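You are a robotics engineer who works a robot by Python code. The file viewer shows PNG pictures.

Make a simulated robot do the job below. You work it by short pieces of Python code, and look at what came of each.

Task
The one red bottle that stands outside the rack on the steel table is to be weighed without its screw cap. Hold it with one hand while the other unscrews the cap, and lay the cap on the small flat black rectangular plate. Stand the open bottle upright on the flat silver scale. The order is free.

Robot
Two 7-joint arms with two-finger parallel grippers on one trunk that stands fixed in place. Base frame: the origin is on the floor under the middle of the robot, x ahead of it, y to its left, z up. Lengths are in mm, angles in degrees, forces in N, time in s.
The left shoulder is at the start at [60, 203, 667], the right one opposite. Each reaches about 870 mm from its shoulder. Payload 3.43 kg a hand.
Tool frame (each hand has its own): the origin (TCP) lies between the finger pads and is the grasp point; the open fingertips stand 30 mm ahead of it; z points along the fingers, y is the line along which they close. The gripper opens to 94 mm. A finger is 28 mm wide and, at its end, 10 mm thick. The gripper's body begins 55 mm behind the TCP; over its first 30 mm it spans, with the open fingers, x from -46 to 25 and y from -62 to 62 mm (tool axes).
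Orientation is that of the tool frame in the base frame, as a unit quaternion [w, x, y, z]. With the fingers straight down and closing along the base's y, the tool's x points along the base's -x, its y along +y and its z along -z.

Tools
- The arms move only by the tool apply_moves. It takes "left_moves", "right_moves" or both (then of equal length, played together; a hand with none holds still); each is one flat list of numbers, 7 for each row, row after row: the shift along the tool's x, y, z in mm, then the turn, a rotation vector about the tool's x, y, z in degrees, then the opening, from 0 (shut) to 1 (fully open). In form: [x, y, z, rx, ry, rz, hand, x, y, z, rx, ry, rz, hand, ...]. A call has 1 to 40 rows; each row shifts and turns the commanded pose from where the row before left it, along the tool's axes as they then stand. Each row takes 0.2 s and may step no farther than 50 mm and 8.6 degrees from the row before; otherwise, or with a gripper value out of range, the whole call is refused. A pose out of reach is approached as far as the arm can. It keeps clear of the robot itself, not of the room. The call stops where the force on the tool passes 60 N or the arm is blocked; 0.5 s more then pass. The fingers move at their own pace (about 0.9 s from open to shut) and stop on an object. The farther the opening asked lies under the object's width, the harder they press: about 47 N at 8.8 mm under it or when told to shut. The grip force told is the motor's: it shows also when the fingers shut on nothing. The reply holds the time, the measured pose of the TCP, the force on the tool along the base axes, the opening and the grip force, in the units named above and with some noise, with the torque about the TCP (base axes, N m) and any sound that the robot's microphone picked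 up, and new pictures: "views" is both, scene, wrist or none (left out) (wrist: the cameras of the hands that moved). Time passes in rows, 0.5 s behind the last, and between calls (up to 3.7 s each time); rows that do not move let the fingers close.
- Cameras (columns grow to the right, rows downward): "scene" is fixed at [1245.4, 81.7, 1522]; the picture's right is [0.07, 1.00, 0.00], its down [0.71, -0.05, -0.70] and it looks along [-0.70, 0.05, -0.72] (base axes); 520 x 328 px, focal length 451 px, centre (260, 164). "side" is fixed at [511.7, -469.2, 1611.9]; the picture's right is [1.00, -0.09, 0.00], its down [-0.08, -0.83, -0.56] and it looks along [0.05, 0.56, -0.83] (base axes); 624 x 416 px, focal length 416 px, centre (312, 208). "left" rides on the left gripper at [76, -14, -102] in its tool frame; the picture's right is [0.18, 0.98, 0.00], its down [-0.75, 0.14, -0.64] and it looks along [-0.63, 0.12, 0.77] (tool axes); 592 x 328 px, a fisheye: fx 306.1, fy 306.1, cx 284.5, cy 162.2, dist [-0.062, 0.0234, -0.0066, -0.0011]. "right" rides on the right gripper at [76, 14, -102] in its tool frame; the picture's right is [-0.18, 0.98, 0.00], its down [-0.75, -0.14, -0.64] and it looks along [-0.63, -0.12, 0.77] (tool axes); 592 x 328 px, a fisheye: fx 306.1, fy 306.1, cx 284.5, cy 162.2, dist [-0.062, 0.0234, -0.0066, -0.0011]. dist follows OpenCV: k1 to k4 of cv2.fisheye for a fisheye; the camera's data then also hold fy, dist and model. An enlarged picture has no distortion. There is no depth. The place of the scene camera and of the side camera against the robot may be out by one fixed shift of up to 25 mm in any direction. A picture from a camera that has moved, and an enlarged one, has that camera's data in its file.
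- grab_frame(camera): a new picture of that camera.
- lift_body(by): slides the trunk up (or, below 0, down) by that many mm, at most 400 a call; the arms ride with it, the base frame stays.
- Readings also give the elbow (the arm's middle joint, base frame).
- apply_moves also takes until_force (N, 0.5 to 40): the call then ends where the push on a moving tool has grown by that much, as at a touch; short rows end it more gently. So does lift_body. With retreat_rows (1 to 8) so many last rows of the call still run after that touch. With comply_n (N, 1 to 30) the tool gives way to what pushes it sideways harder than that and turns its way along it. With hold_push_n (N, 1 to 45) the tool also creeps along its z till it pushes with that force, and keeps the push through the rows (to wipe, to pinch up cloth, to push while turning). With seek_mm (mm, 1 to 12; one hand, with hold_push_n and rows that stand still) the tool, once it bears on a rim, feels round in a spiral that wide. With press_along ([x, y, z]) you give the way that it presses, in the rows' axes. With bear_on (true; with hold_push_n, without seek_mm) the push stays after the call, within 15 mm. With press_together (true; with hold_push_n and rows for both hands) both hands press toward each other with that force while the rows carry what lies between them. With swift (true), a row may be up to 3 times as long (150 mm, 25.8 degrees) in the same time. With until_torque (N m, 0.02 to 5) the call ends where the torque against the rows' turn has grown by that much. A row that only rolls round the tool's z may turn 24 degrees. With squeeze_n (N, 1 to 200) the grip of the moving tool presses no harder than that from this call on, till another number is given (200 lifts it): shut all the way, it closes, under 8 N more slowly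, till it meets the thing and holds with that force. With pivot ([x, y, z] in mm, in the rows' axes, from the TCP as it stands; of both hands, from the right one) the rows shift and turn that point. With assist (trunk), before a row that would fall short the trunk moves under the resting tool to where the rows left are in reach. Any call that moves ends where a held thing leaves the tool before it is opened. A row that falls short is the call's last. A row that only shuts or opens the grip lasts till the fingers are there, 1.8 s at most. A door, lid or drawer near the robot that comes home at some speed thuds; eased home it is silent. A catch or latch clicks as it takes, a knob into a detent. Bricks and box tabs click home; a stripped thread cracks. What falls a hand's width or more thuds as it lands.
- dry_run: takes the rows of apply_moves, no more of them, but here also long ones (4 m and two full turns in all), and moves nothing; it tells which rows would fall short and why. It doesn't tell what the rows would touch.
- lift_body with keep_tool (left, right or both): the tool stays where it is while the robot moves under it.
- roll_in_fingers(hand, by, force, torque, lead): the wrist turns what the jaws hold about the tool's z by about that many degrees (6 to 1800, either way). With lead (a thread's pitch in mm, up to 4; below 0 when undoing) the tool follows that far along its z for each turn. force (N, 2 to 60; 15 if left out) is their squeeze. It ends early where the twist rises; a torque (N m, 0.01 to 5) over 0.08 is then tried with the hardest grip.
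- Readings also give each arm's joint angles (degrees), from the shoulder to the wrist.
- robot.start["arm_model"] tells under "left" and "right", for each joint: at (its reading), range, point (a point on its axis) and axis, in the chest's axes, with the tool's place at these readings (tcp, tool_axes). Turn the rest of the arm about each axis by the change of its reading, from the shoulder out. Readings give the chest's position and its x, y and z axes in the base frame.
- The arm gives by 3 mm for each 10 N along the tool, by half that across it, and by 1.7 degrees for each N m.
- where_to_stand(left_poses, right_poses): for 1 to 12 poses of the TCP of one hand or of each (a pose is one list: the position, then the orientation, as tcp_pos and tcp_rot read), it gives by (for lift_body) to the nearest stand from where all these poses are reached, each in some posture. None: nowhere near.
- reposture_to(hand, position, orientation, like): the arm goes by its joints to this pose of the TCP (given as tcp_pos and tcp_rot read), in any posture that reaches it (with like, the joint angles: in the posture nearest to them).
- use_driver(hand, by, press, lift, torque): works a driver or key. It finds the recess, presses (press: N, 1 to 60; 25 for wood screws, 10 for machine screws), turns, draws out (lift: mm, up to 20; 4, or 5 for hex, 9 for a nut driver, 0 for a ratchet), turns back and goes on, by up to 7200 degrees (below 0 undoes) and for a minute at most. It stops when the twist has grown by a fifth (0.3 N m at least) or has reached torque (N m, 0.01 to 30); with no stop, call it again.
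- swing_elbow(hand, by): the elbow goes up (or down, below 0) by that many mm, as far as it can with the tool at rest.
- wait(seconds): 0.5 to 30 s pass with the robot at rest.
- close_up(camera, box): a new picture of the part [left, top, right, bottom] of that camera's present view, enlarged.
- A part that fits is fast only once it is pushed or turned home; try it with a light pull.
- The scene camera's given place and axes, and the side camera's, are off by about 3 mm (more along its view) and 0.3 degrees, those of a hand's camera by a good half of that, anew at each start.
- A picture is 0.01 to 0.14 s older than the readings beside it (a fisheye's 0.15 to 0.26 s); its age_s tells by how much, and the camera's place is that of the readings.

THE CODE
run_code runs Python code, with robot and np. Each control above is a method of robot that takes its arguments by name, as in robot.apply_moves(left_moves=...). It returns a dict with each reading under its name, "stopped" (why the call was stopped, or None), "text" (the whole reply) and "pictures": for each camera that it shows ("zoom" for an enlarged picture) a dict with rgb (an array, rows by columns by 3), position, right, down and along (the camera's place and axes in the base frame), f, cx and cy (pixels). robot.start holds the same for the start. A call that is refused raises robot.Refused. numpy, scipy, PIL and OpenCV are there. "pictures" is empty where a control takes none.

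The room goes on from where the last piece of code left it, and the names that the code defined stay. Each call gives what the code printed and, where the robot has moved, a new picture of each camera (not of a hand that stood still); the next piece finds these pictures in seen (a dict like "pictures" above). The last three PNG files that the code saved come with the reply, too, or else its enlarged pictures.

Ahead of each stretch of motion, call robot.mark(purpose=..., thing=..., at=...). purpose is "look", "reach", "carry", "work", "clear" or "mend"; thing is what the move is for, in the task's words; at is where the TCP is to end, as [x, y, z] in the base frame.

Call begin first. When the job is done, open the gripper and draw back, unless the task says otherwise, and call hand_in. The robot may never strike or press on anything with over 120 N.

Request:
begin()

```text
The code runs in /workdir/runs/start0.
t: 0.0
left_tcp_pos: [303.0, 233.2, 963.5]
left_tcp_rot: [-0.001, 0.0, 1.0, -0.001]
left_ft_force: [0.0, 0.6, -0.4]
left_wrist_torque: [0.0, 0.01, -0.03]
left_grip_width: 94.0
left_grip_force: 0.1
left_joint angles: [30.1, -11.6, 47.0, 78.0, -11.9, 115.1, 11.3]
left_elbow: [35.2, 276.0, 1000.9]
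right_tcp_pos: [312.1, -9.3, 963.3]
right_tcp_rot: [0.0, -0.001, 1.0, 0.0]
right_ft_force: [-0.7, -0.6, 0.0]
right_wrist_torque: [0.06, -0.01, -0.03]
right_grip_width: 94.1
right_grip_force: 0.0
right_joint angles: [-73.9, 16.7, -27.4, 65.7, -6.7, 113.9, 44.5]
right_elbow: [112.4, -199.8, 1005.3]
trunk travel left (down, up): [-222.0, 28.0]
chest position: [-0.3, 1.8, 666.0]
chest axes: [[1.0, 0.0, -0.0012], [0.0, 1.0, -0.0006], [0.0012, 0.0006, 1.0]]
at 0 s; pictures: scene, right, left, side
```

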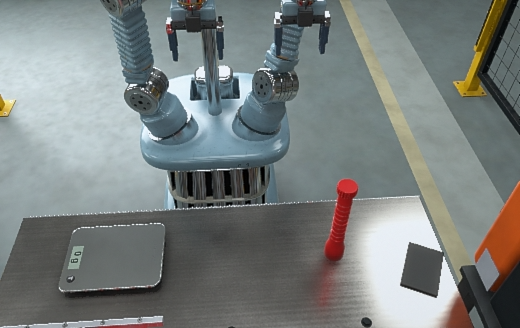

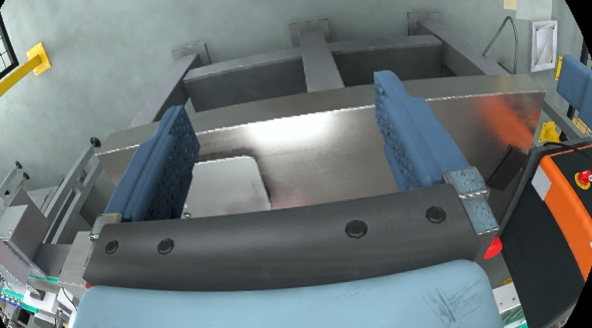

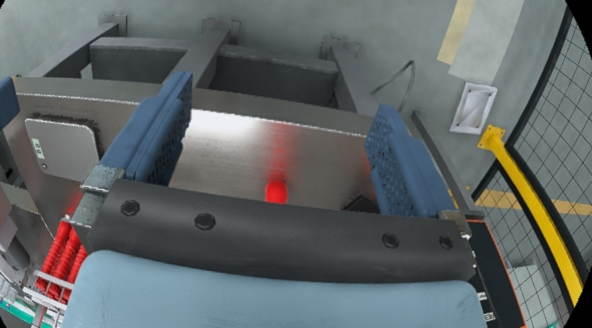

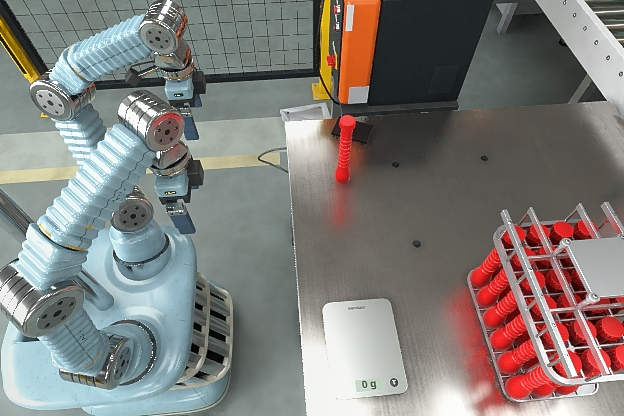

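```python
print(robot.start.keys())
print(robot.start['arm_model'])
for k,v in robot.start['pictures'].items():
    print(k,{a:(b if a!='rgb' else b.shape) for a,b in v.items()})
from PIL import Image
def save(p,name): Image.fromarray(np.asarray(p['rgb']).astype(np.uint8)).save(name)
z1=robot.close_up(camera='scene',box=[290,168,400,273]); 
z2=robot.close_up(camera='side',box=[305,105,390,190])
for z in (z1,z2): print({a:(b if a!='rgb' else b.shape) for a,b in z['pictures']['zoom'].items()})
save(z1['pictures']['zoom'],'z1.png');save(z2['pictures']['zoom'],'z2.png')
```

```text
dict_keys(['stopped', 'text', 't', 'left_tcp_pos', 'left_tcp_rot', 'left_ft_force', 'left_wrist_torque', 'left_grip_width', 'left_grip_force', 'left_joint angles', 'left_elbow', 'right_tcp_pos', 'right_tcp_rot', 'right_ft_force', 'right_wrist_torque', 'right_grip_width', 'right_grip_force', 'right_joint angles', 'right_elbow', 'trunk travel left (down, up)', 'chest position', 'chest axes', 'pictures', 'arm_model'])
{'left': {'at': [30.14, -11.62, 47.02, 78.0, -11.9, 115.07, 11.29], 'range': [[-129.0, 129.0], [-84.0, 118.0], [-147.0, 147.0], [2.0, 147.0], [-164.0, 164.0], [-115.0, 115.0], [-172.0, 172.0]], 'point': [[59.4, 147.0, -150.8], [59.2, 202.4, 1.3], [41.1, 227.2, 99.6], [33.5, 276.4, 337.4], [110.0, 268.8, 412.9], [301.2, 230.5, 504.5], [301.3, 230.6, 434.5]], 'axis': [[-0.0012, 0.3423, 0.9396], [-0.5018, 0.8125, -0.2967], [0.1754, -0.2403, -0.9547], [0.2776, 0.9425, -0.1862], [-0.8875, 0.1773, -0.4254], [0.1958, 0.9806, 0.0004], [-0.0018, 0.0, 1.0]], 'slides': [False, False, False, False, False, False, False], 'tcp': [301.5, 230.6, 299.5], 'tool_axes': [[-1.0, 0.0, -0.0018], [0.0, 1.0, 0.0], [0.0018, 0.0, -1.0]]}, 'right': {'at': [-73.9, 16.66, -27.4, 65.73, -6.71, 113.91, 44.52], 'range':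 [[-129.0, 129.0], [-84.0, 118.0], [-147.0, 147.0], [2.0, 147.0], [-164.0, 164.0], [-115.0, 115.0], [-172.0, 172.0]], 'point': [[59.4, -147.6, -151.0], [59.2, -203.2, 1.0], [67.2, -210.5, 103.4], [110.8, -200.5, 342.3], [169.1, -148.9, 416.7], [309.2, -10.8, 504.5], [309.4, -10.7, 434.5]], 'axis': [[0.0012, 0.3435, -0.9392], [-0.9609, 0.2604, 0.094], [0.0783, -0.0704, 0.9945], [-0.7309, 0.6743, 0.1052], [0.6502, 0.6412, 0.4076], [-0.7017, 0.7125, -0.0015], [0.0028, 0.0007, -1.0]], 'slides': [False, False, False, False, False, False, False], 'tcp': [309.8, -10.6, 299.5], 'tool_axes': [[-1.0, -0.0008, -0.0028], [-0.0008, 1.0, 0.0006], [0.0028, 0.0007, -1.0]]}}
scene {'position': array([1245.4,   81.7, 1522. ]), 'right': array([0.0732, 0.9973, 0.    ]), 'down': array([ 0.7141, -0.0524, -0.6981]), 'along': array([-0.6963,  0.0511, -0.716 ]), 'f': 450.6, 'cx': 260.0, 'cy': 164.0, 'age_s': 0.07, 'rgb': (328, 520, 3)}
right {'position': array([ 238. ,    4.8, 1066. ]), 'right': array([ 0.1832,  0.9831, -0.0015]), 'down': array([ 0.7537, -0.1395,  0.6422]), 'along': array([ 0.6312, -0.1188, -0.7664]), 'f': 306.1, 'cx': 284.5, 'cy': 162.2, 'fy': 306.1, 'dist': array([-0.062 ,  0.0234, -0.0066, -0.0011]), 'model': 'fisheye', 'age_s': 0.193, 'rgb': (328, 592, 3)}
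left {'position': array([ 229.5,  218.7, 1065.3]), 'right': array([-0.1855,  0.9826, -0.0029]), 'down': array([0.7526, 0.1439, 0.6425]), 'along': array([ 0.6318,  0.117 , -0.7663]), 'f': 306.1, 'cx': 284.5, 'cy': 162.2, 'fy': 306.1, 'dist': array([-0.062 ,  0.0234, -0.0066, -0.0011]), 'model': 'fisheye', 'age_s': 0.246, 'rgb': (328, 592, 3)}
side {'position': array([ 511.7, -469.2, 1611.9]), 'right': array([ 0.9958, -0.0911,  0.    ]), 'down': array([-0.0755, -0.8253, -0.5597]), 'along': array([ 0.051 ,  0.5573, -0.8287]), 'f': 415.9, 'cx': 312.0, 'cy': 208.0, 'age_s': 0.064, 'rgb': (416, 624, 3)}
{'position': array([1245.4,   81.7, 1522. ]), 'right': array([0.0732, 0.9973, 0.    ]), 'down': array([ 0.7141, -0.0524, -0.6981]), 'along': array([-0.6963,  0.0511, -0.716 ]), 'f': 1407.5, 'cx': -5.5, 'cy': -12.5, 'age_s': 0.07, 'rgb': (328, 520, 3)}
{'position': array([ 511.7, -469.2, 1611.9]), 'right': array([ 0.9958, -0.0911,  0.    ]), 'down': array([-0.0755, -0.8253, -0.5597]), 'along': array([ 0.051 ,  0.5573, -0.8287]), 'f': 2035.4, 'cx': 138.3, 'cy': 504.1, 'age_s': 0.064, 'rgb': (416, 624, 3)}
at 0 s; pictures: z1.png, z2.png
```

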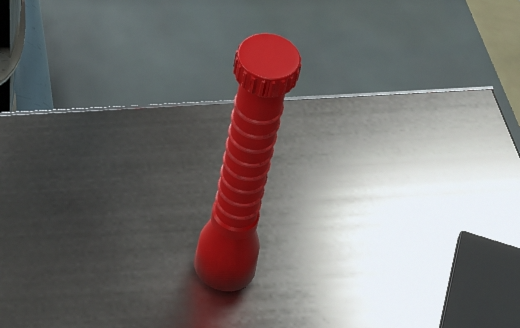

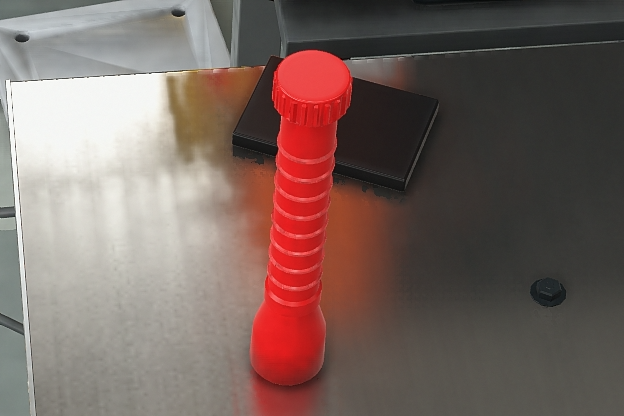

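```python
import cv2
from scipy.spatial.transform import Rotation as Rot
def ray(p,u,v):
    if p.get('model')=='fisheye':
        K=np.array([[p['f'],0,p['cx']],[0,p['fy'],p['cy']],[0,0,1.]])
        x,y=cv2.fisheye.undistortPoints(np.array([[[u,v]]],float),K,np.array(p['dist'],float))[0,0]
    else:
        x,y=(u-p['cx'])/p['f'],(v-p['cy'])/p['f']
    d=x*np.array(p['right'])+y*np.array(p['down'])+np.array(p['along'])
    return np.array(p['position'],float),d/np.linalg.norm(d)
def tri(*rs):
    A=np.zeros((3,3));b=np.zeros(3)
    for o,d in rs:
        M=np.eye(3)-np.outer(d,d);A+=M;b+=M@o
    X=np.linalg.solve(A,b)
    return X,[round(float(np.linalg.norm(np.cross(X-o,d))),1) for o,d in rs]
def onz(p,u,v,z):
    o,d=ray(p,u,v);return o+d*(z-o[2])/d[2]
def proj(p,X):
    X=np.array(X,float)-p['position'];c=np.array([X@p['right'],X@p['down'],X@p['along']])
    if p.get('model')=='fisheye':
        r=np.hypot(c[0],c[1]);th=np.arctan2(r,c[2]);k=p['dist']
        td=th*(1+k[0]*th**2+k[1]*th**4+k[2]*th**6+k[3]*th**8)
        return np.array([p['cx']+p['f']*td*c[0]/r,p['cy']+p['fy']*td*c[1]/r])
    return np.array([p['cx']+p['f']*c[0]/c[2],p['cy']+p['f']*c[1]/c[2]])
np.set_printoptions(precision=1,suppress=True)
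A=z1['pictures']['zoom'];B=z2['pictures']['zoom']
print('captop',tri(ray(A,268.5,56),ray(B,313,75)))
print('base',tri(ray(A,226,268),ray(B,287,356)))
print('table corner',tri(ray(A,492,88),ray(B,7,82)))
def zoom(cam,box,name=None):
    p=robot.close_up(camera=cam,box=box)['pictures']['zoom']
    if name: save(p,name)
    return p
C=zoom('scene',[150,0,340,80],'z1.png')
D=zoom('side',[140,80,230,240],'z2.png')
E=zoom('scene',[380,230,470,305],'z3.png')
S=robot.start
for h in ('left','right'):
    t=np.array(S[h+'_tcp_pos'])
    for s in (-1,1):
        X=t+[0,s*52,-30]
        print(h,s,proj(C,X),proj(D,X))
```

```text
captop (array([673.2, 296.4, 859.4]), [0.3, 0.3])
base (array([674.3, 297.7, 621.6]), [0.5, 0.5])
table corner (array([515.2, 553.2, 619.4]), [0.2, 0.2])
left -1 [335.6 144.3] [326.2 165.6]
left 1 [453.  139.6] [334.5  80.1]
right -1 [ 56.6 161.4] [314.9 413.6]
right 1 [177.5 156.5] [325.4 297.2]
at 0 s; pictures: z1.png, z2.png, z3.png
```

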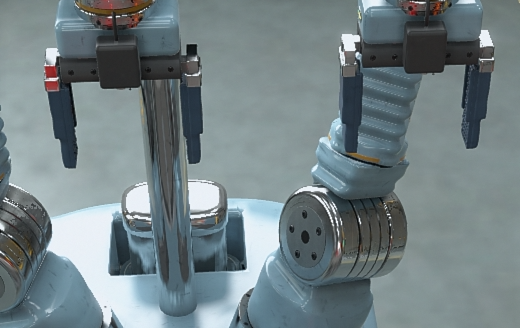

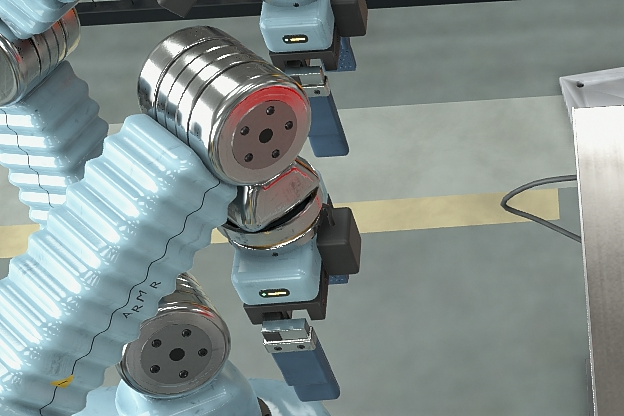

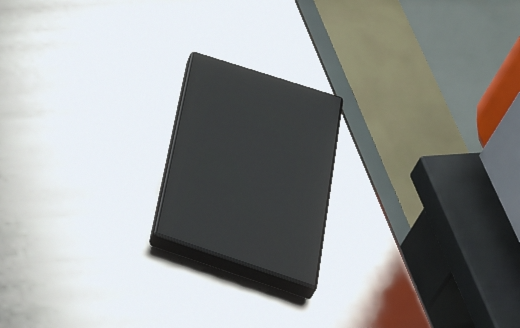

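```python
ims=[];PS={}
for cam in ('scene','side'):
    row=[]
    for h in ('left','right'):
        t=np.array(S[h+'_tcp_pos'])
        for s in (-1,1):
            X=t+[0,s*52,-30]
            u,v=proj(S['pictures'][cam],X)
            u+= 5 if cam=='scene' else 2; v+= 0 if cam=='scene' else -5
            p=zoom(cam,[int(u-30),int(v-20),int(u+30),int(v+20)])
            PS[cam,h,s]=p
            im=np.asarray(p['rgb']).astype(np.uint8);H,W=im.shape[:2]
            c=im[H//2-120:H//2+120,W//2-120:W//2+120]
            row.append(c);print(cam,h,s,p['f'],proj(p,X)-[W//2-120,H//2-120])
    ims.append(np.hstack(row))
Image.fromarray(np.vstack(ims)).save('z1.png')
```

```text
scene left -1 3694.8 [ 83.8 126. ]
scene left 1 3694.8 [ 83.  120.1]
scene right -1 3694.8 [ 84.6 128. ]
scene right 1 3694.8 [ 85.8 121.7]
side left -1 4325.2 [104.2 179.3]
side left 1 4325.2 [106.2 180.4]
side right -1 4325.2 [100.5 172.8]
side right 1 4325.2 [100.6 175.1]
at 0 s; pictures: z1.png
```

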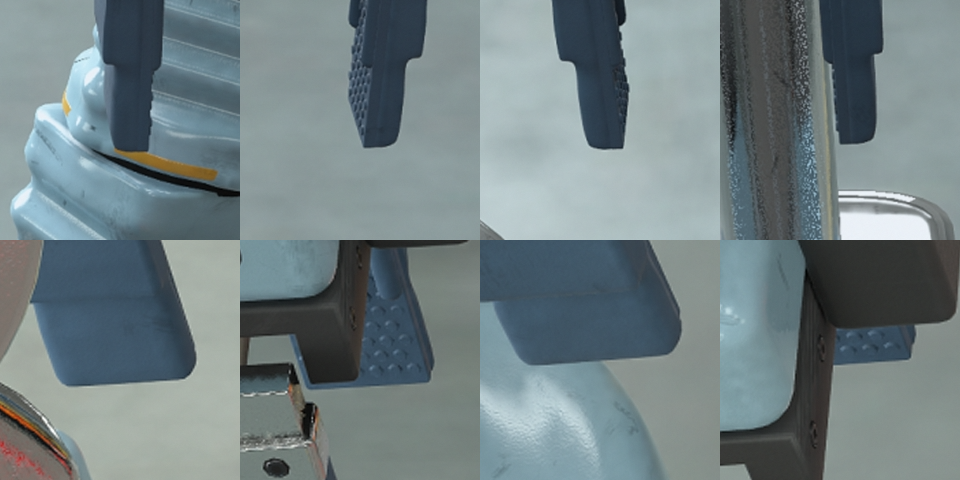

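```python
from scipy.optimize import least_squares
obs=[]
def add(cam,h,s,off,uv):
    p=PS[cam,h,s];H,W=p['rgb'].shape[:2]
    obs.append((cam,p,np.array(S[h+'_tcp_pos'])+off,np.array(uv)+[W//2-120,H//2-120]))
add('scene','left',-1,[14,-52,-30],(131,151));add('scene','left',1,[14,52,-30],(139,147))
add('scene','right',-1,[14,-52,-30],(126,149));add('scene','right',1,[14,52,-30],(136,143))
add('side','left',-1,[0,-56,-30],(127,143));add('side','left',1,[0,47,-30],(128,146));add('side','right',-1,[0,-56,-30],(122,121));add('side','right',1,[13,47,-30],(192,119))
def res(s): return np.concatenate([(proj(p,X+s)-uv)/p['f']*np.linalg.norm(X-p['position']) for c,p,X,uv in obs])
r=least_squares(res,[0,0,0]);print(r.x,r.fun)
SH=r.x  # apparent = true + SH
F=zoom('scene',[45,210,180,300],'z1.png')
G=zoom('side',[300,290,440,405],'z2.png')
H_=zoom('left',[230,150,330,210],'z3.png')
print(proj(H_,np.array([674.3,297.7,621.6])-SH))
```

```text
[ 4.4 13.1  2.9] [ 1.2 -0.3 -0.1 -0.9 -0.1  1.2 -1.4  1.  -0.4 -1.4 -0.6 -0.4  0.6 -0.3
 -0.3  1.4]
[278.8 342.5]
at 0 s; pictures: z1.png, z2.png, z3.png
```

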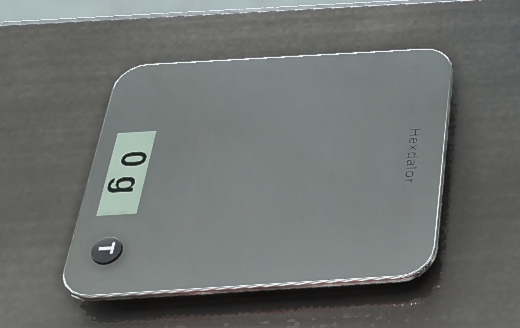

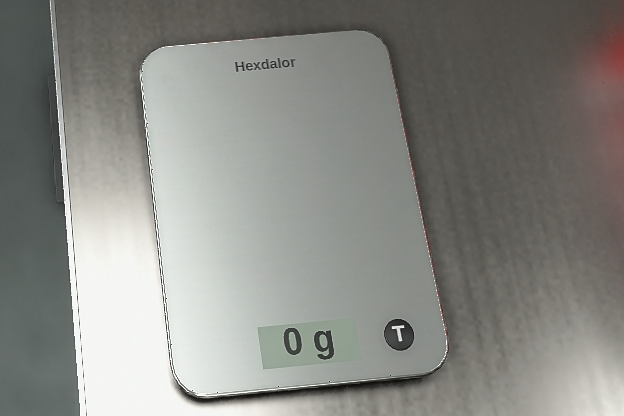

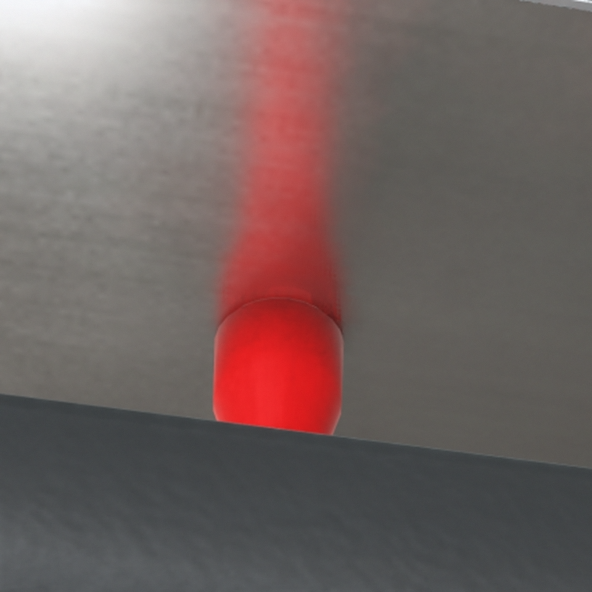

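```python
def fix(p):
    q=dict(p);q['position']=np.array(p['position'])-SH;return q
A_,B_,E_,F_,G_=map(fix,(A,B,E,F,G))
print('T button',tri(ray(F_,107,249),ray(G_,399,333)))
print('display corners',tri(ray(F_,156,131),ray(G_,258,326)),tri(ray(F_,96,215),ray(G_,362,360)))
print('logo',tri(ray(F_,413,156),ray(G_,265,65)))
print('plate corners')
for e,b in (((192,53),(233,134)),((343,98),(273,56)),((315,288),(439,99)),((151,236),(406,180))):
    print(tri(ray(E_,*e),ray(B_,*b)))
I=fix(zoom('scene',[322,172,372,212],'z1.png'))
J=fix(zoom('side',[325,108,370,143],'z2.png'))
print(I['f'],J['f'])
```

```text
T button (array([ 704.1, -306.2,  641.3]), [0.5, 0.5])
display corners (array([ 619.9, -294.2,  639.8]), [0.5, 0.5]) (array([ 679.1, -318.7,  639.7]), [0.3, 0.3])
logo (array([ 649.2, -130.4,  637.4]), [0.2, 0.2])
plate corners
(array([657.2, 465.7, 628.4]), [0.4, 0.4])
(array([692.5, 535.4, 629.9]), [0.3, 0.3])
(array([798.1, 482.9, 630.8]), [0.4, 0.4])
(array([764.2, 411.4, 631. ]), [1.0, 1.0])
3694.8 4943.0
at 0 s; pictures: z1.png, z2.png
```

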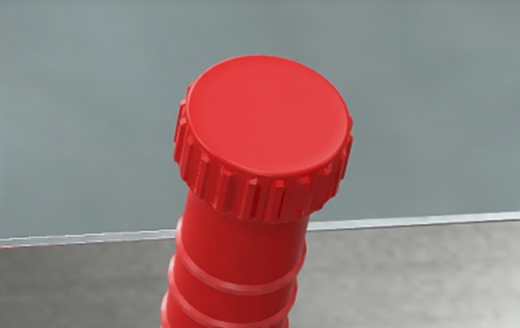

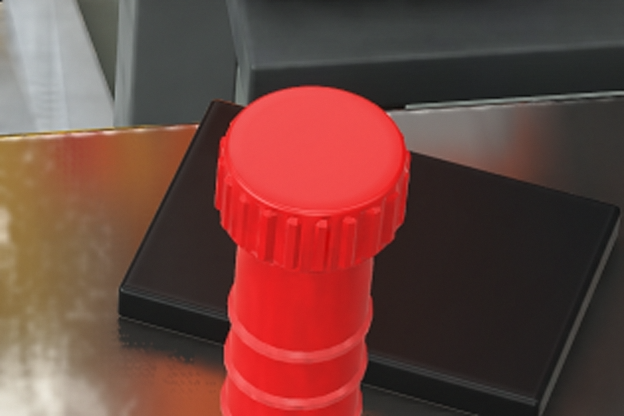

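```python
top,e=tri(ray(I,268,115),ray(J,315,149));print(top,e)
def circ(p,im,c,r,col=(0,255,0),sc=1):
    pts=np.array([proj(p,np.array(c)+r*np.array([np.cos(a),np.sin(a),0])) for a in np.linspace(0,2*np.pi,48)])
    for q in pts: cv2.circle(im,(int(round(q[0]*sc)),int(round(q[1]*sc))),1,col,-1)
def overlay(p,cs,sc=2):
    im=cv2.resize(np.asarray(p['rgb']).astype(np.uint8),None,fx=sc,fy=sc,interpolation=cv2.INTER_CUBIC)
    for c,r,col in cs: circ(p,im,c,r,col,sc)
    return im
cs=[(top,20,(0,255,0)),(top-[0,0,17],20.5,(0,255,255)),(top-[0,0,48],16,(255,255,0))]
Image.fromarray(overlay(I,cs)).save('z1.png');Image.fromarray(overlay(J,cs)).save('z2.png')
cs+= [(np.r_[top[:2],617],21,(0,255,0)),(np.r_[top[:2],645],23,(0,255,255)),(np.r_[top[:2],692],17,(255,255,0))]
Image.fromarray(np.hstack([overlay(A_,cs)[:656,300:700],overlay(B_,cs)[130:786,420:820]])).save('z3.png')
```

```text
[668.8 283.6 855.8] [0.0, 0.0]
at 0 s; pictures: z1.png, z2.png, z3.png
```

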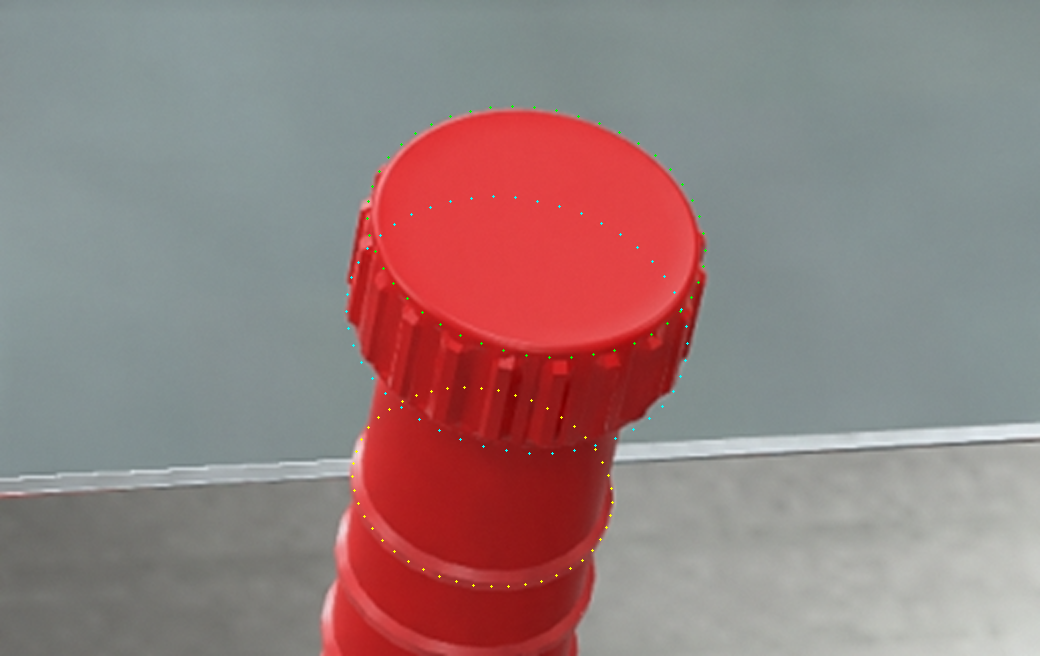

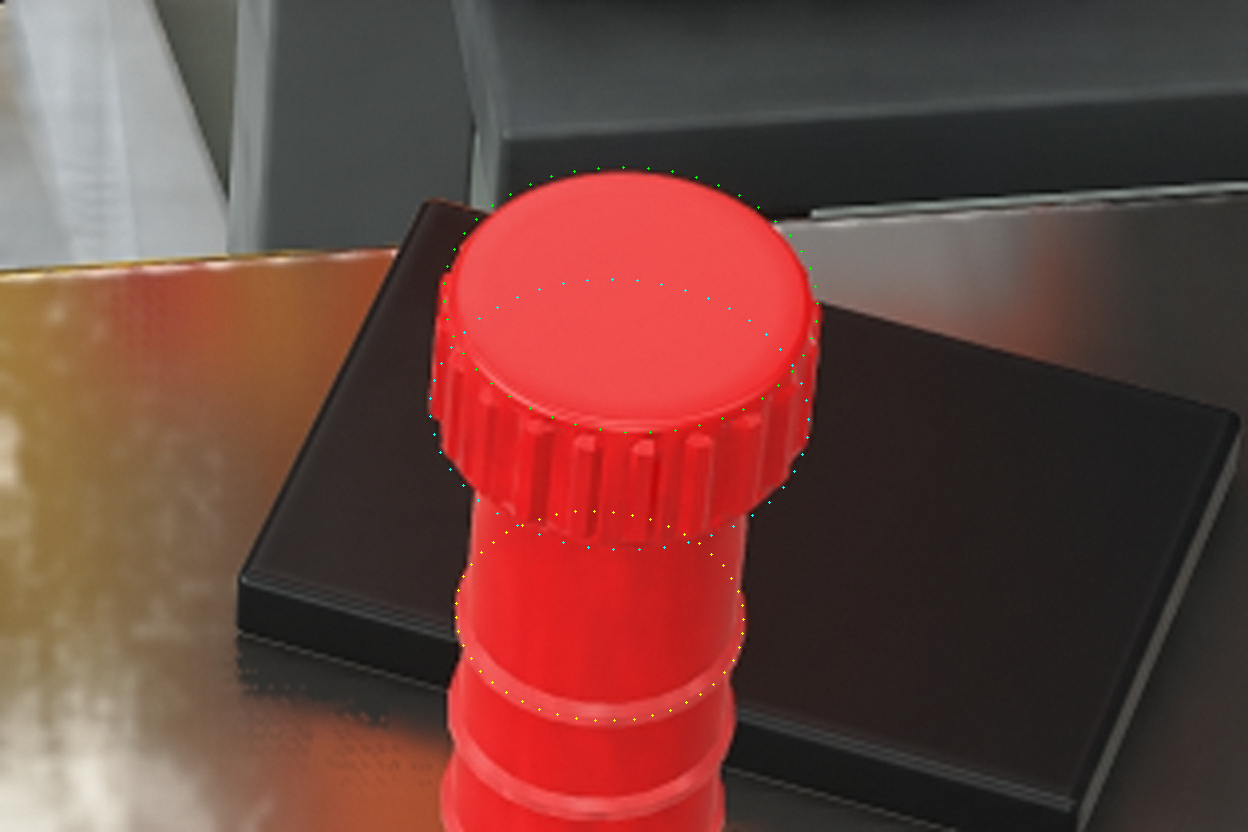

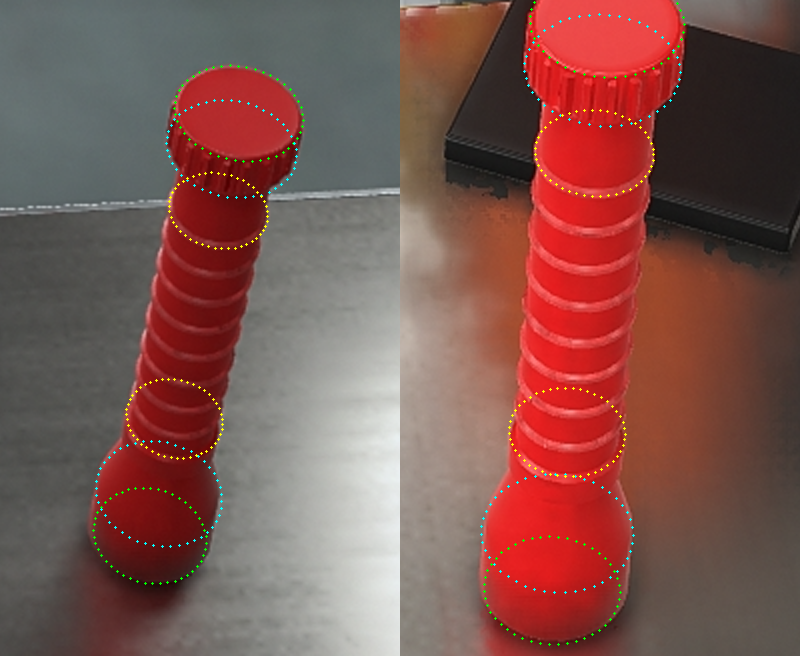

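```python
AM=S['arm_model']
def q2R(q): return Rot.from_quat([q[1],q[2],q[3],q[0]]).as_matrix()
def R2q(R):
    q=Rot.from_matrix(R).as_quat();return [float(q[3]),float(q[0]),float(q[1]),float(q[2])]
def Rz(a): return Rot.from_euler('z',a,degrees=True).as_matrix()
def Ry(a): return Rot.from_euler('y',a,degrees=True).as_matrix()
DOWN=np.diag([-1.,1,-1])
def ori(yaw,tilt,roll=0): return Rz(yaw)@Ry(-tilt)@Rz(roll)@DOWN
def pose(p,R): return [float(x) for x in p]+R2q(R)
def wts(**k):
    r=robot.where_to_stand(**k);return r['text']
print('cap in place',wts(left_poses=[pose([669,284,873],ori(0,0))]))
for xy in ([500,130],[520,150],[540,180],[480,120]):
    print(xy,wts(left_poses=[pose(xy+[899],ori(0,0)),pose(xy+[935],ori(0,0))],right_poses=[pose(xy+[795],ori(42,90))]))
for t in (0,10,15,18,20,22,25,30):
    R=ori(22,t);c=np.array([718,476,630+20.5*np.sin(np.radians(t))])
    print(t,wts(left_poses=[pose(c-34*R[:,2],R)]))
print(wts(right_poses=[pose([669,284,770],ori(42,90)),pose([652,-215,793],ori(0,90))]))
K1=fix(zoom('scene',[420,170,520,328],'z1.png'));K2=fix(zoom('side',[300,20,480,150],'z2.png'))
```

```text
cap in place by: None
[500, 130] by: None
[520, 150] by: None
[540, 180] by: None
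[480, 120] by: None
0 by: None
10 by: None
15 by: None
18 by: None
20 by: None
22 by: None
25 by: None
30 by: 0.0
by: 0.0
at 0 s; pictures: scene, side, z1.png, z2.png
```

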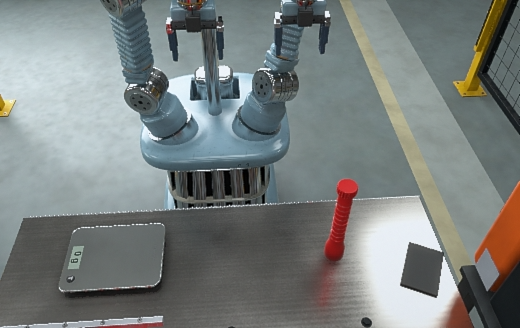

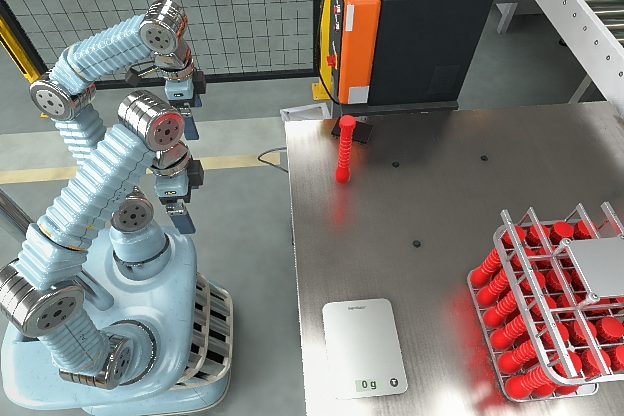

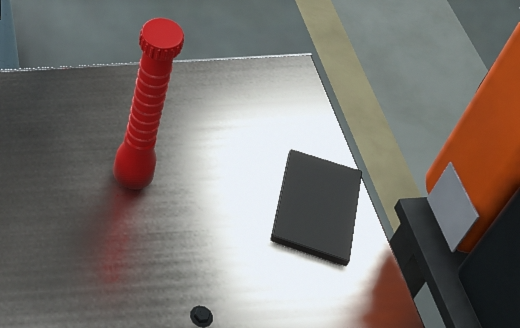

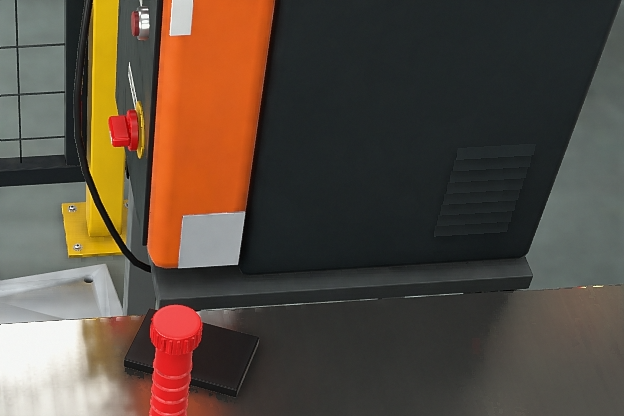

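```python
CP=np.array(S['chest position']);CA=np.array(S['chest axes']).T
def fk(h,q,full=False,dz=0):
    m=AM[h];R=np.eye(3);t=np.zeros(3);pts=[]
    for i in range(7):
        a=np.array(m['axis'][i]);a=a/np.linalg.norm(a);p=np.array(m['point'][i])
        pts.append(R@p+t)
        Ri=Rot.from_rotvec(a*np.radians(q[i]-m['at'][i])).as_matrix()
        t=R@(p-Ri@p)+t;R=R@Ri
    P=CA@(R@np.array(m['tcp'])+t)+CP+[0,0,dz];RR=CA@R@np.array(m['tool_axes']).T
    if full: return P,RR,np.array([CA@p+CP+[0,0,dz] for p in pts])
    return P,RR
def ik(h,p,R,q0,dz=0,w=0.02):
    rg=np.array(AM[h]['range']);q0=np.clip(q0,rg[:,0]+.01,rg[:,1]-.01)
    def f(q):
        P,RR=fk(h,q,dz=dz);return np.r_[P-p,200*Rot.from_matrix(RR@R.T).as_rotvec(),w*(q-q0)]
    r=least_squares(f,q0,bounds=(rg[:,0],rg[:,1]));return r.x,round(float(np.linalg.norm(r.fun[:6])),1)
qL=np.array(S['left_joint angles']);qR=np.array(S['right_joint angles'])
print('machine',tri(ray(K1,427,197),ray(K2,179,267)),tri(ray(K1,398,200),ray(K2,155,286)),tri(ray(K1,450,162),ray(K2,183,215)))
for xy in ([540,180],[500,130],[480,120],[450,110],[420,100],[380,100]):
    for z in (873,899,935):
        print(xy,z,ik('left',xy+[z],ori(0,0),qL),wts(left_poses=[pose(xy+[z],ori(0,0))]))
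    for yaw in (42,60,75):
        print('   R',yaw,ik('right',xy+[795],ori(yaw,90),qR),wts(right_poses=[pose(xy+[795],ori(yaw,90))]))
for t in (20,25,30,35,45):
    R=ori(22,t);c=np.array([718,476,630+20.5*np.sin(np.radians(t))])
    print(t,ik('left',c-34*R[:,2],R,qL))
print(ik('right',[669,284,770],ori(42,90),qR),ik('right',[652,-215,793],ori(0,90),qR))
```

```text
machine (array([730.7, 593.3, 631.3]), [0.0, 0.0]) (array([709.6, 584.1, 604.3]), [8.8, 8.8]) (array([730.4, 594.6, 698.9]), [0.6, 0.6])
[540, 180] 873 (array([ -2.3,  33.3,  35.9,  47.7, -38.3, 112.3,  22.9]), 0.0) by: None
[540, 180] 899 (array([-19.2,  34.5,   1.5,  36.1, -21.7, 115. ,  12.2]), 0.2) by: None
[540, 180] 935 (array([-32.7,  36.1, -34.6,  31.6,  -0.6, 115. ,   3.1]), 16.7) by: None
   R 42 (array([-67.8,  37.2, -35.9, 112.2, -10.1, -42.6,  12.1]), 0.0) by: 0.0
   R 60 (array([-40.6,  32.9, -11.1, 107.7, -43.5, -42.6,  22.3]), 0.0) by: 0.0
   R 75 (array([ -63.5,   48.9,  -53.8,   99.4,  123.9,   73.5, -125.4]), 0.0) by: 0.0
[500, 130] 873 (array([ -2.8,  28.4,  40. ,  60.3, -34.7, 108.4,  33.3]), 0.0) by: 0.0
[500, 130] 899 (array([ -7. ,  30.4,  38.5,  52. , -36.2, 114.1,  31.6]), 0.0) by: 0.0
[500, 130] 935 (array([-42.2,  33.1, -35.4,  39.8,  -1.4, 115. ,  10.3]), 4.8) by: None
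   R 42 (array([-69.4,  27.4, -37. , 124.9, -11. , -46.4,   7.2]), 0.0) by: 0.0
   R 60 (array([-42.6,  24.2, -16. , 120.1, -44.8, -46.9,  21. ]), 0.0) by: 0.0
   R 75 (array([ -68.6,   42.9,  -60.7,  112.1,  121.1,   78.9, -129.6]), 0.0) by: 0.0
[480, 120] 873 (array([ -1.8,  25.7,  41.8,  65.6, -32.9, 106.9,  36.3]), 0.0) by: 0.0
[480, 120] 899 (array([ -5.6,  27.4,  40.7,  58. , -34.3, 112.3,  35.2]), 0.0) by: 0.0
[480, 120] 935 (array([-38.5,  28.7, -18.3,  44.7, -11. , 115. ,  17.7]), 0.5) by: None
   R 42 (array([-72.1,  24.5, -38.3, 129.2,  -9.5, -47.3,   5. ]), 0.0) by: 0.0
   R 60 (array([-45.1,  21.3, -18.2, 124.6, -43.8, -47.9,  19.7]), 0.0) by: 0.0
   R 75 (array([ -72.6,   41.9,  -64.7,  116.8,  121.1,   80.8, -130.6]), 0.0) by: 0.0
[450, 110] 873 (array([  0.1,  21.5,  44.6,  72.7, -30.2, 104.8,  39.8]), 0.0) by: 0.0
[450, 110] 899 (array([ -3.4,  23. ,  43.7,  65.8, -31.3, 110.1,  39.2]), 0.0) by: 0.0
[450, 110] 935 (array([-22. ,  23.1,  18.4,  54.2, -24.8, 115. ,  31.4]), 0.1) by: 0.0
   R 42 (array([-77. ,  20.5, -40.4, 134.8,  -6.3, -48.2,   1.4]), 0.0) by: 0.0
   R 60 (array([-49.7,  17.3, -21.5, 130.6, -41.6, -48.7,  17.3]), 0.0) by: 0.0
   R 75 (array([ -79.7,   42.3,  -72.1,  123.2,  122. ,   84.4, -130.9]), 0.0) by: 0.0
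[420, 100] 873 (array([  1.8,  17.7,  47.3,  78.7, -27.5, 103. ,  42.8]), 0.0) by: 0.0
[420, 100] 899 (array([ -1.6,  19.1,  46.6,  72.2, -28.5, 108.2,  42.6]), 0.0) by: 0.0
[420, 100] 935 (array([-11.6,  20.6,  37.7,  61.7, -28.2, 115. ,  40. ]), 0.0) by: 0.0
   R 42 (array([-81.6,  16. , -41.6, 140.1,  -2. , -49. ,  -3.4]), 0.0) by: 0.0
   R 60 (array([-54.7,  13.1, -24.9, 136.4, -39.1, -48.8,  14.7]), 0.0) by: 0.0
   R 75 (array([ -87.2,   45.5,  -80.7,  129.3,  123.4,   89.7, -129.7]), 0.0) by: 0.0
[380, 100] 873 (array([  6.7,  11.2,  51.6,  86.3, -23.1, 100.9,  43.9]), 0.0) by: 0.0
[380, 100] 899 (array([  3.3,  12.8,  51. ,  80.2, -24.1, 106. ,  44.4]), 0.0) by: 0.0
[380, 100] 935 (array([ -2.6,  15.6,  49.4,  70.6, -26.1, 113.7,  45. ]), 0.0) by: 0.0
   R 42 (array([ -10.6,   11.8,   41.5,  145.2, -164. ,   53.3,  150. ]), 0.2) by: 0.0
   R 60 (array([-62.8,   8.8, -28. , 142.6, -32.4, -48.1,   9.6]), 0.0) by: 0.0
   R 75 (array([ -96.3,   54.4,  -90.9,  136.3,  127.7,   97.8, -124.7]), 0.0) by: 0.0
20 (array([ 20.2,  55.4,  22.7,  24.5, -41.5,  77.5,   8. ]), 0.1)
25 (array([ 24.6,  47. ,  24.5,  43.4, -43.9,  65.1,  15.1]), 0.0)
30 (array([ 27.1,  42.1,  25. ,  54.5, -46.5,  55.6,  20.3]), 0.0)
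35 (array([ 28.8,  38.4,  24.6,  63.2, -49.9,  47. ,  25.5]), 0.0)
45 (array([ 29.8,  33. ,  21.6,  76.6, -62.1,  31.3,  40.3]), 0.0)
(array([-54.2,  62.7, -29.8,  69.4, -14. , -27.8,  22.7]), 0.0) (array([-52.9,  28.9, -60.1, 116.9,  -5.1, -44. ,   8.4]), 0.0)
at 0 s; pictures: scene, side
```

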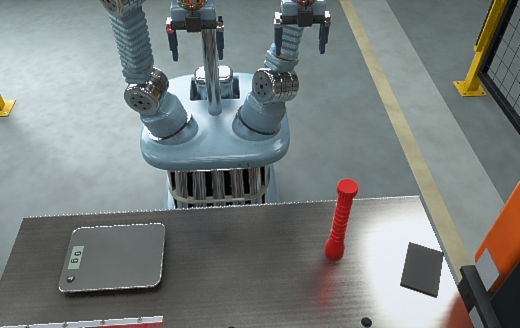

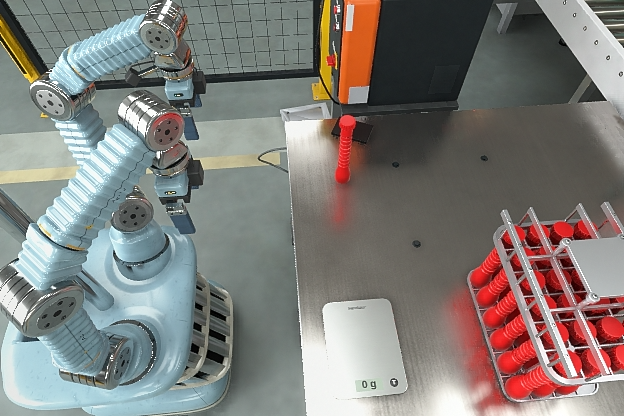

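```python
from scipy.spatial.transform import Slerp
from math import comb
CMD={h:(np.array(S[h+'_tcp_pos'],float),q2R(S[h+'_tcp_rot'])) for h in ('left','right')}
def ease(t,a=0.3):
    t=min(max(t,0),1);v=1/(1-a)
    return v*t*t/(2*a) if t<a else (1-v*(1-t)**2/(2*a) if t>1-a else v*(t-a/2))
def bez(ps,s):
    n=len(ps)-1;return sum(comb(n,i)*s**i*(1-s)**(n-i)*np.array(p,float) for i,p in enumerate(ps))
def path(start,ps,R1,n,g0,g1=None,Rf=None):
    p0,R0=start;g1=g0 if g1 is None else g1
    sl=Slerp([0,1],Rot.from_matrix([R0,R1]));out=[]
    for i in range(1,n+1):
        s=ease(i/n);out.append((bez([p0]+list(ps),s),Rf(s) if Rf else sl(s).as_matrix(),g0+(g1-g0)*s))
    return out
def rows(start,pl):
    p,R=start;out=[]
    for p1,R1,g in pl:
        out+=list(R.T@(p1-p))+list(np.degrees(Rot.from_matrix(R.T@R1).as_rotvec()))+[g];p,R=p1,R1
    return [float(x) for x in out]
def stat(rw):
    a=np.array(rw).reshape(-1,7);return len(a),round(np.linalg.norm(a[:,:3],axis=1).max(),1),round(np.linalg.norm(a[:,3:6],axis=1).max(),1)
def go(dry=False,left=None,right=None,**kw):
    global last
    a={}
    for h,pl in (('left',left),('right',right)):
        if pl: a[h+'_moves']=rows(CMD[h],pl);print(h,stat(a[h+'_moves']))
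    if dry:
        r=robot.dry_run(**a);print(r['text']);return r
    r=robot.apply_moves(**a,**kw);last=r
    for h,pl in (('left',left),('right',right)):
        if pl:
            m=(np.array(r[h+'_tcp_pos'],float),q2R(r[h+'_tcp_rot']))
            CMD[h]=m if r['stopped'] else (pl[-1][0],pl[-1][1])
            print(h,'err',m[0]-pl[-1][0],np.degrees(Rot.from_matrix(m[1]@pl[-1][1].T).as_rotvec()))
    print(r['text']);return r
BOT=np.array([669.2,284.,757]);RG=ori(45,90);dG=RG[:,2]
pre=BOT-75*dG
p0=CMD['right'][0]
pl1=path(CMD['right'],[p0+[90,50,-70],pre-120*dG+[0,0,15],pre],RG,18,1)
go(dry=True,right=pl1+path((pre,RG),[BOT],RG,5,1))
for t in (20,23,26,30):
    R=ori(22,t);c=np.array([720,475,640])
    print(t);go(dry=True,left=path(CMD['left'],[[600,400,850],c-26*R[:,2]],R,20,1))
```

```text
right (23, np.float64(38.4), np.float64(7.8))
every row is in reach
20
left (20, np.float64(45.3), np.float64(2.1))
every row is in reach
23
left (20, np.float64(45.3), np.float64(2.3))
every row is in reach
26
left (20, np.float64(45.2), np.float64(2.4))
every row is in reach
30
left (20, np.float64(45.2), np.float64(2.7))
every row is in reach
at 0 s; pictures: scene, side
```

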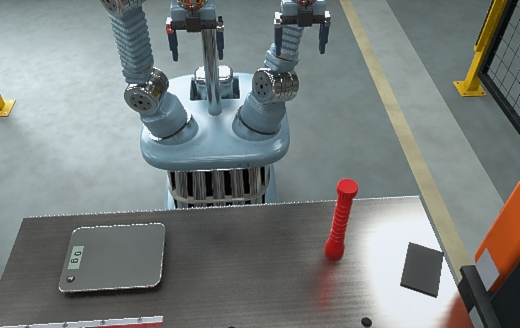

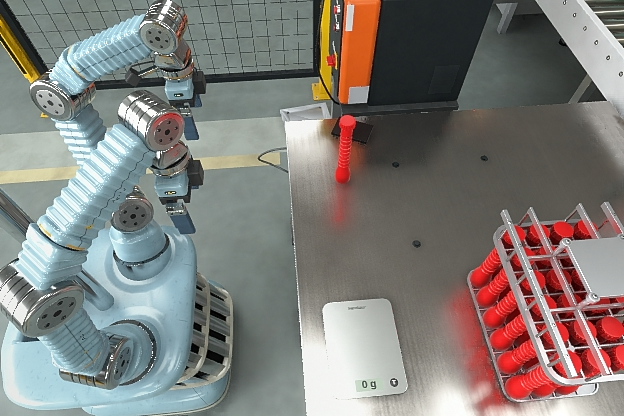

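```python
robot.mark(purpose='reach',thing='red bottle',at=[float(x) for x in BOT])
r=go(right=pl1)
P=zoom('right',[180,20,400,230],'z1.png')
for z in (640,700,730,757): print(z,proj(P,[669.2,284,z]))
cs=[([669.2,284,617],21,(0,255,0)),([669.2,284,645],23,(0,255,255)),([669.2,284,692],16.5,(255,255,0)),([669.2,284,757],16.5,(255,255,0)),([669.2,284,808],16.5,(255,255,0))]
Image.fromarray(overlay(P,cs)).save('z1.png')
```

```text
right (18, np.float64(38.4), np.float64(7.8))
right err [0.5 1.  1.7] [ 0.   0.1 -0.2]
t: 4.7
left_tcp_pos: [302.9, 233.7, 963.6]
left_tcp_rot: [-0.001, 0.0, 1.0, -0.001]
left_ft_force: [-0.4, 0.3, 0.5]
left_wrist_torque: [0.01, 0.01, 0.0]
left_grip_width: 94.0
left_grip_force: 0.1
left_joint angles: [30.1, -11.7, 47.0, 78.1, -11.8, 115.1, 11.3]
left_elbow: [33.8, 277.8, 1006.3]
right_tcp_pos: [616.7, 232.0, 758.7]
right_tcp_rot: [0.653, -0.269, 0.654, 0.27]
right_ft_force: [0.3, -0.8, 0.2]
right_wrist_torque: [0.0, -0.02, 0.0]
right_grip_width: 94.1
right_grip_force: 0.2
right_joint angles: [-66.7, 57.6, -46.3, 92.5, -18.7, -43.7, 35.4]
right_elbow: [205.3, -5.8, 910.9]
right joints allow a turn about the tool's z of: [330.0, -290.0]
trunk travel left (down, up): [-222.0, 28.0]
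chest position: [0.1, 2.3, 666.3]
chest axes: [[1.0, 0.0, -0.0018], [0.0, 1.0, -0.0013], [0.0018, 0.0013, 1.0]]
640 [ 142.5 -523.4]
700 [231.2 -70.6]
730 [260.4  79. ]
757 [281.7 187.4]
at 5 s; pictures: scene, right, side, z1.png
```

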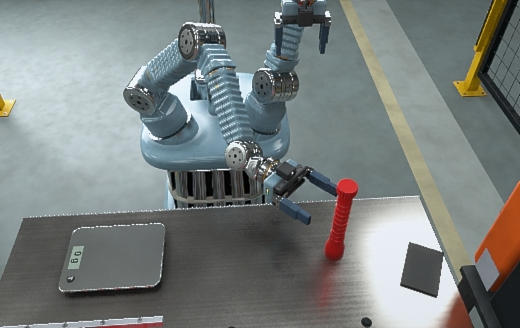

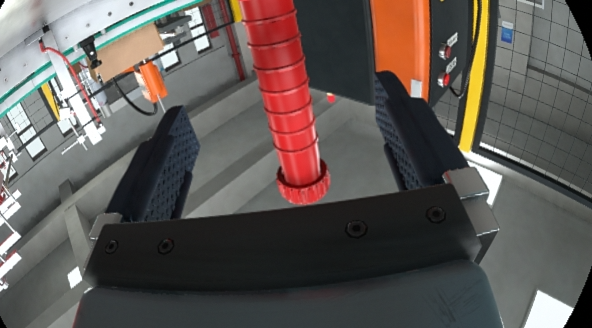

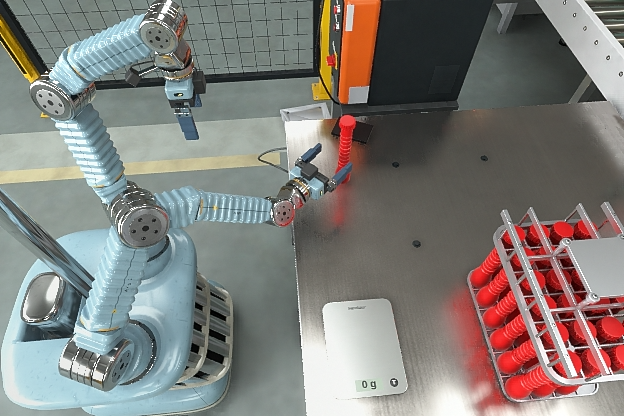

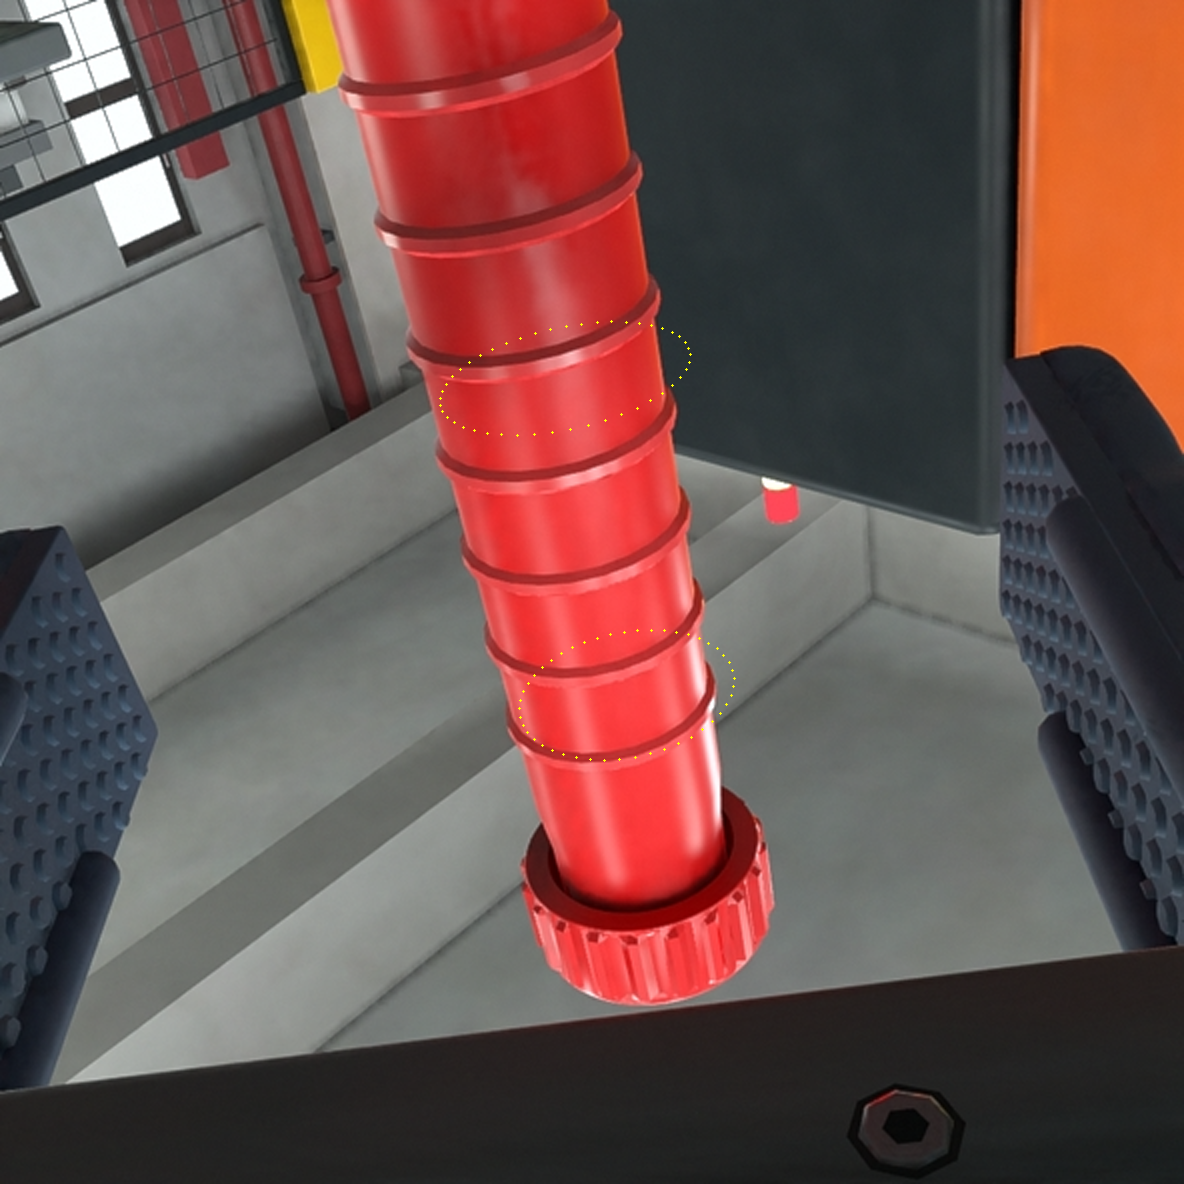

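```python
def meas(h,r=None):
    r=r or last;return np.array(r[h+'_tcp_pos'],float),q2R(r[h+'_tcp_rot'])
def fingers(p,im,h,sc=2,r=None):
    r=r or last;t,R=meas(h,r);w=r[h+'_grip_width']/2
    for s in (-1,1):
        pts=[proj(p,t+R@np.array(c))*sc for c in ([14,s*w,0],[14,s*w,30],[-14,s*w,30],[-14,s*w,0])]
        cv2.polylines(im,[np.round(pts).astype(np.int32)],False,(0,255,0),1)
    return im
P=zoom('right',[150,30,430,190])
cs=[([669.2,284,808],16,(255,255,0)),([669.2,284,839],20,(255,255,0)),([669.2,284,856],20,(255,255,0))]
Image.fromarray(fingers(P,overlay(P,cs),'right')).save('z1.png')
P2=fix(zoom('scene',[275,165,375,230]));Image.fromarray(fingers(P2,overlay(P2,cs),'right')).save('z2.png')
P3=fix(zoom('side',[285,130,375,190]));Image.fromarray(fingers(P3,overlay(P3,cs),'right')).save('z3.png')
```

```text
at 5 s; pictures: z1.png, z2.png, z3.png
```

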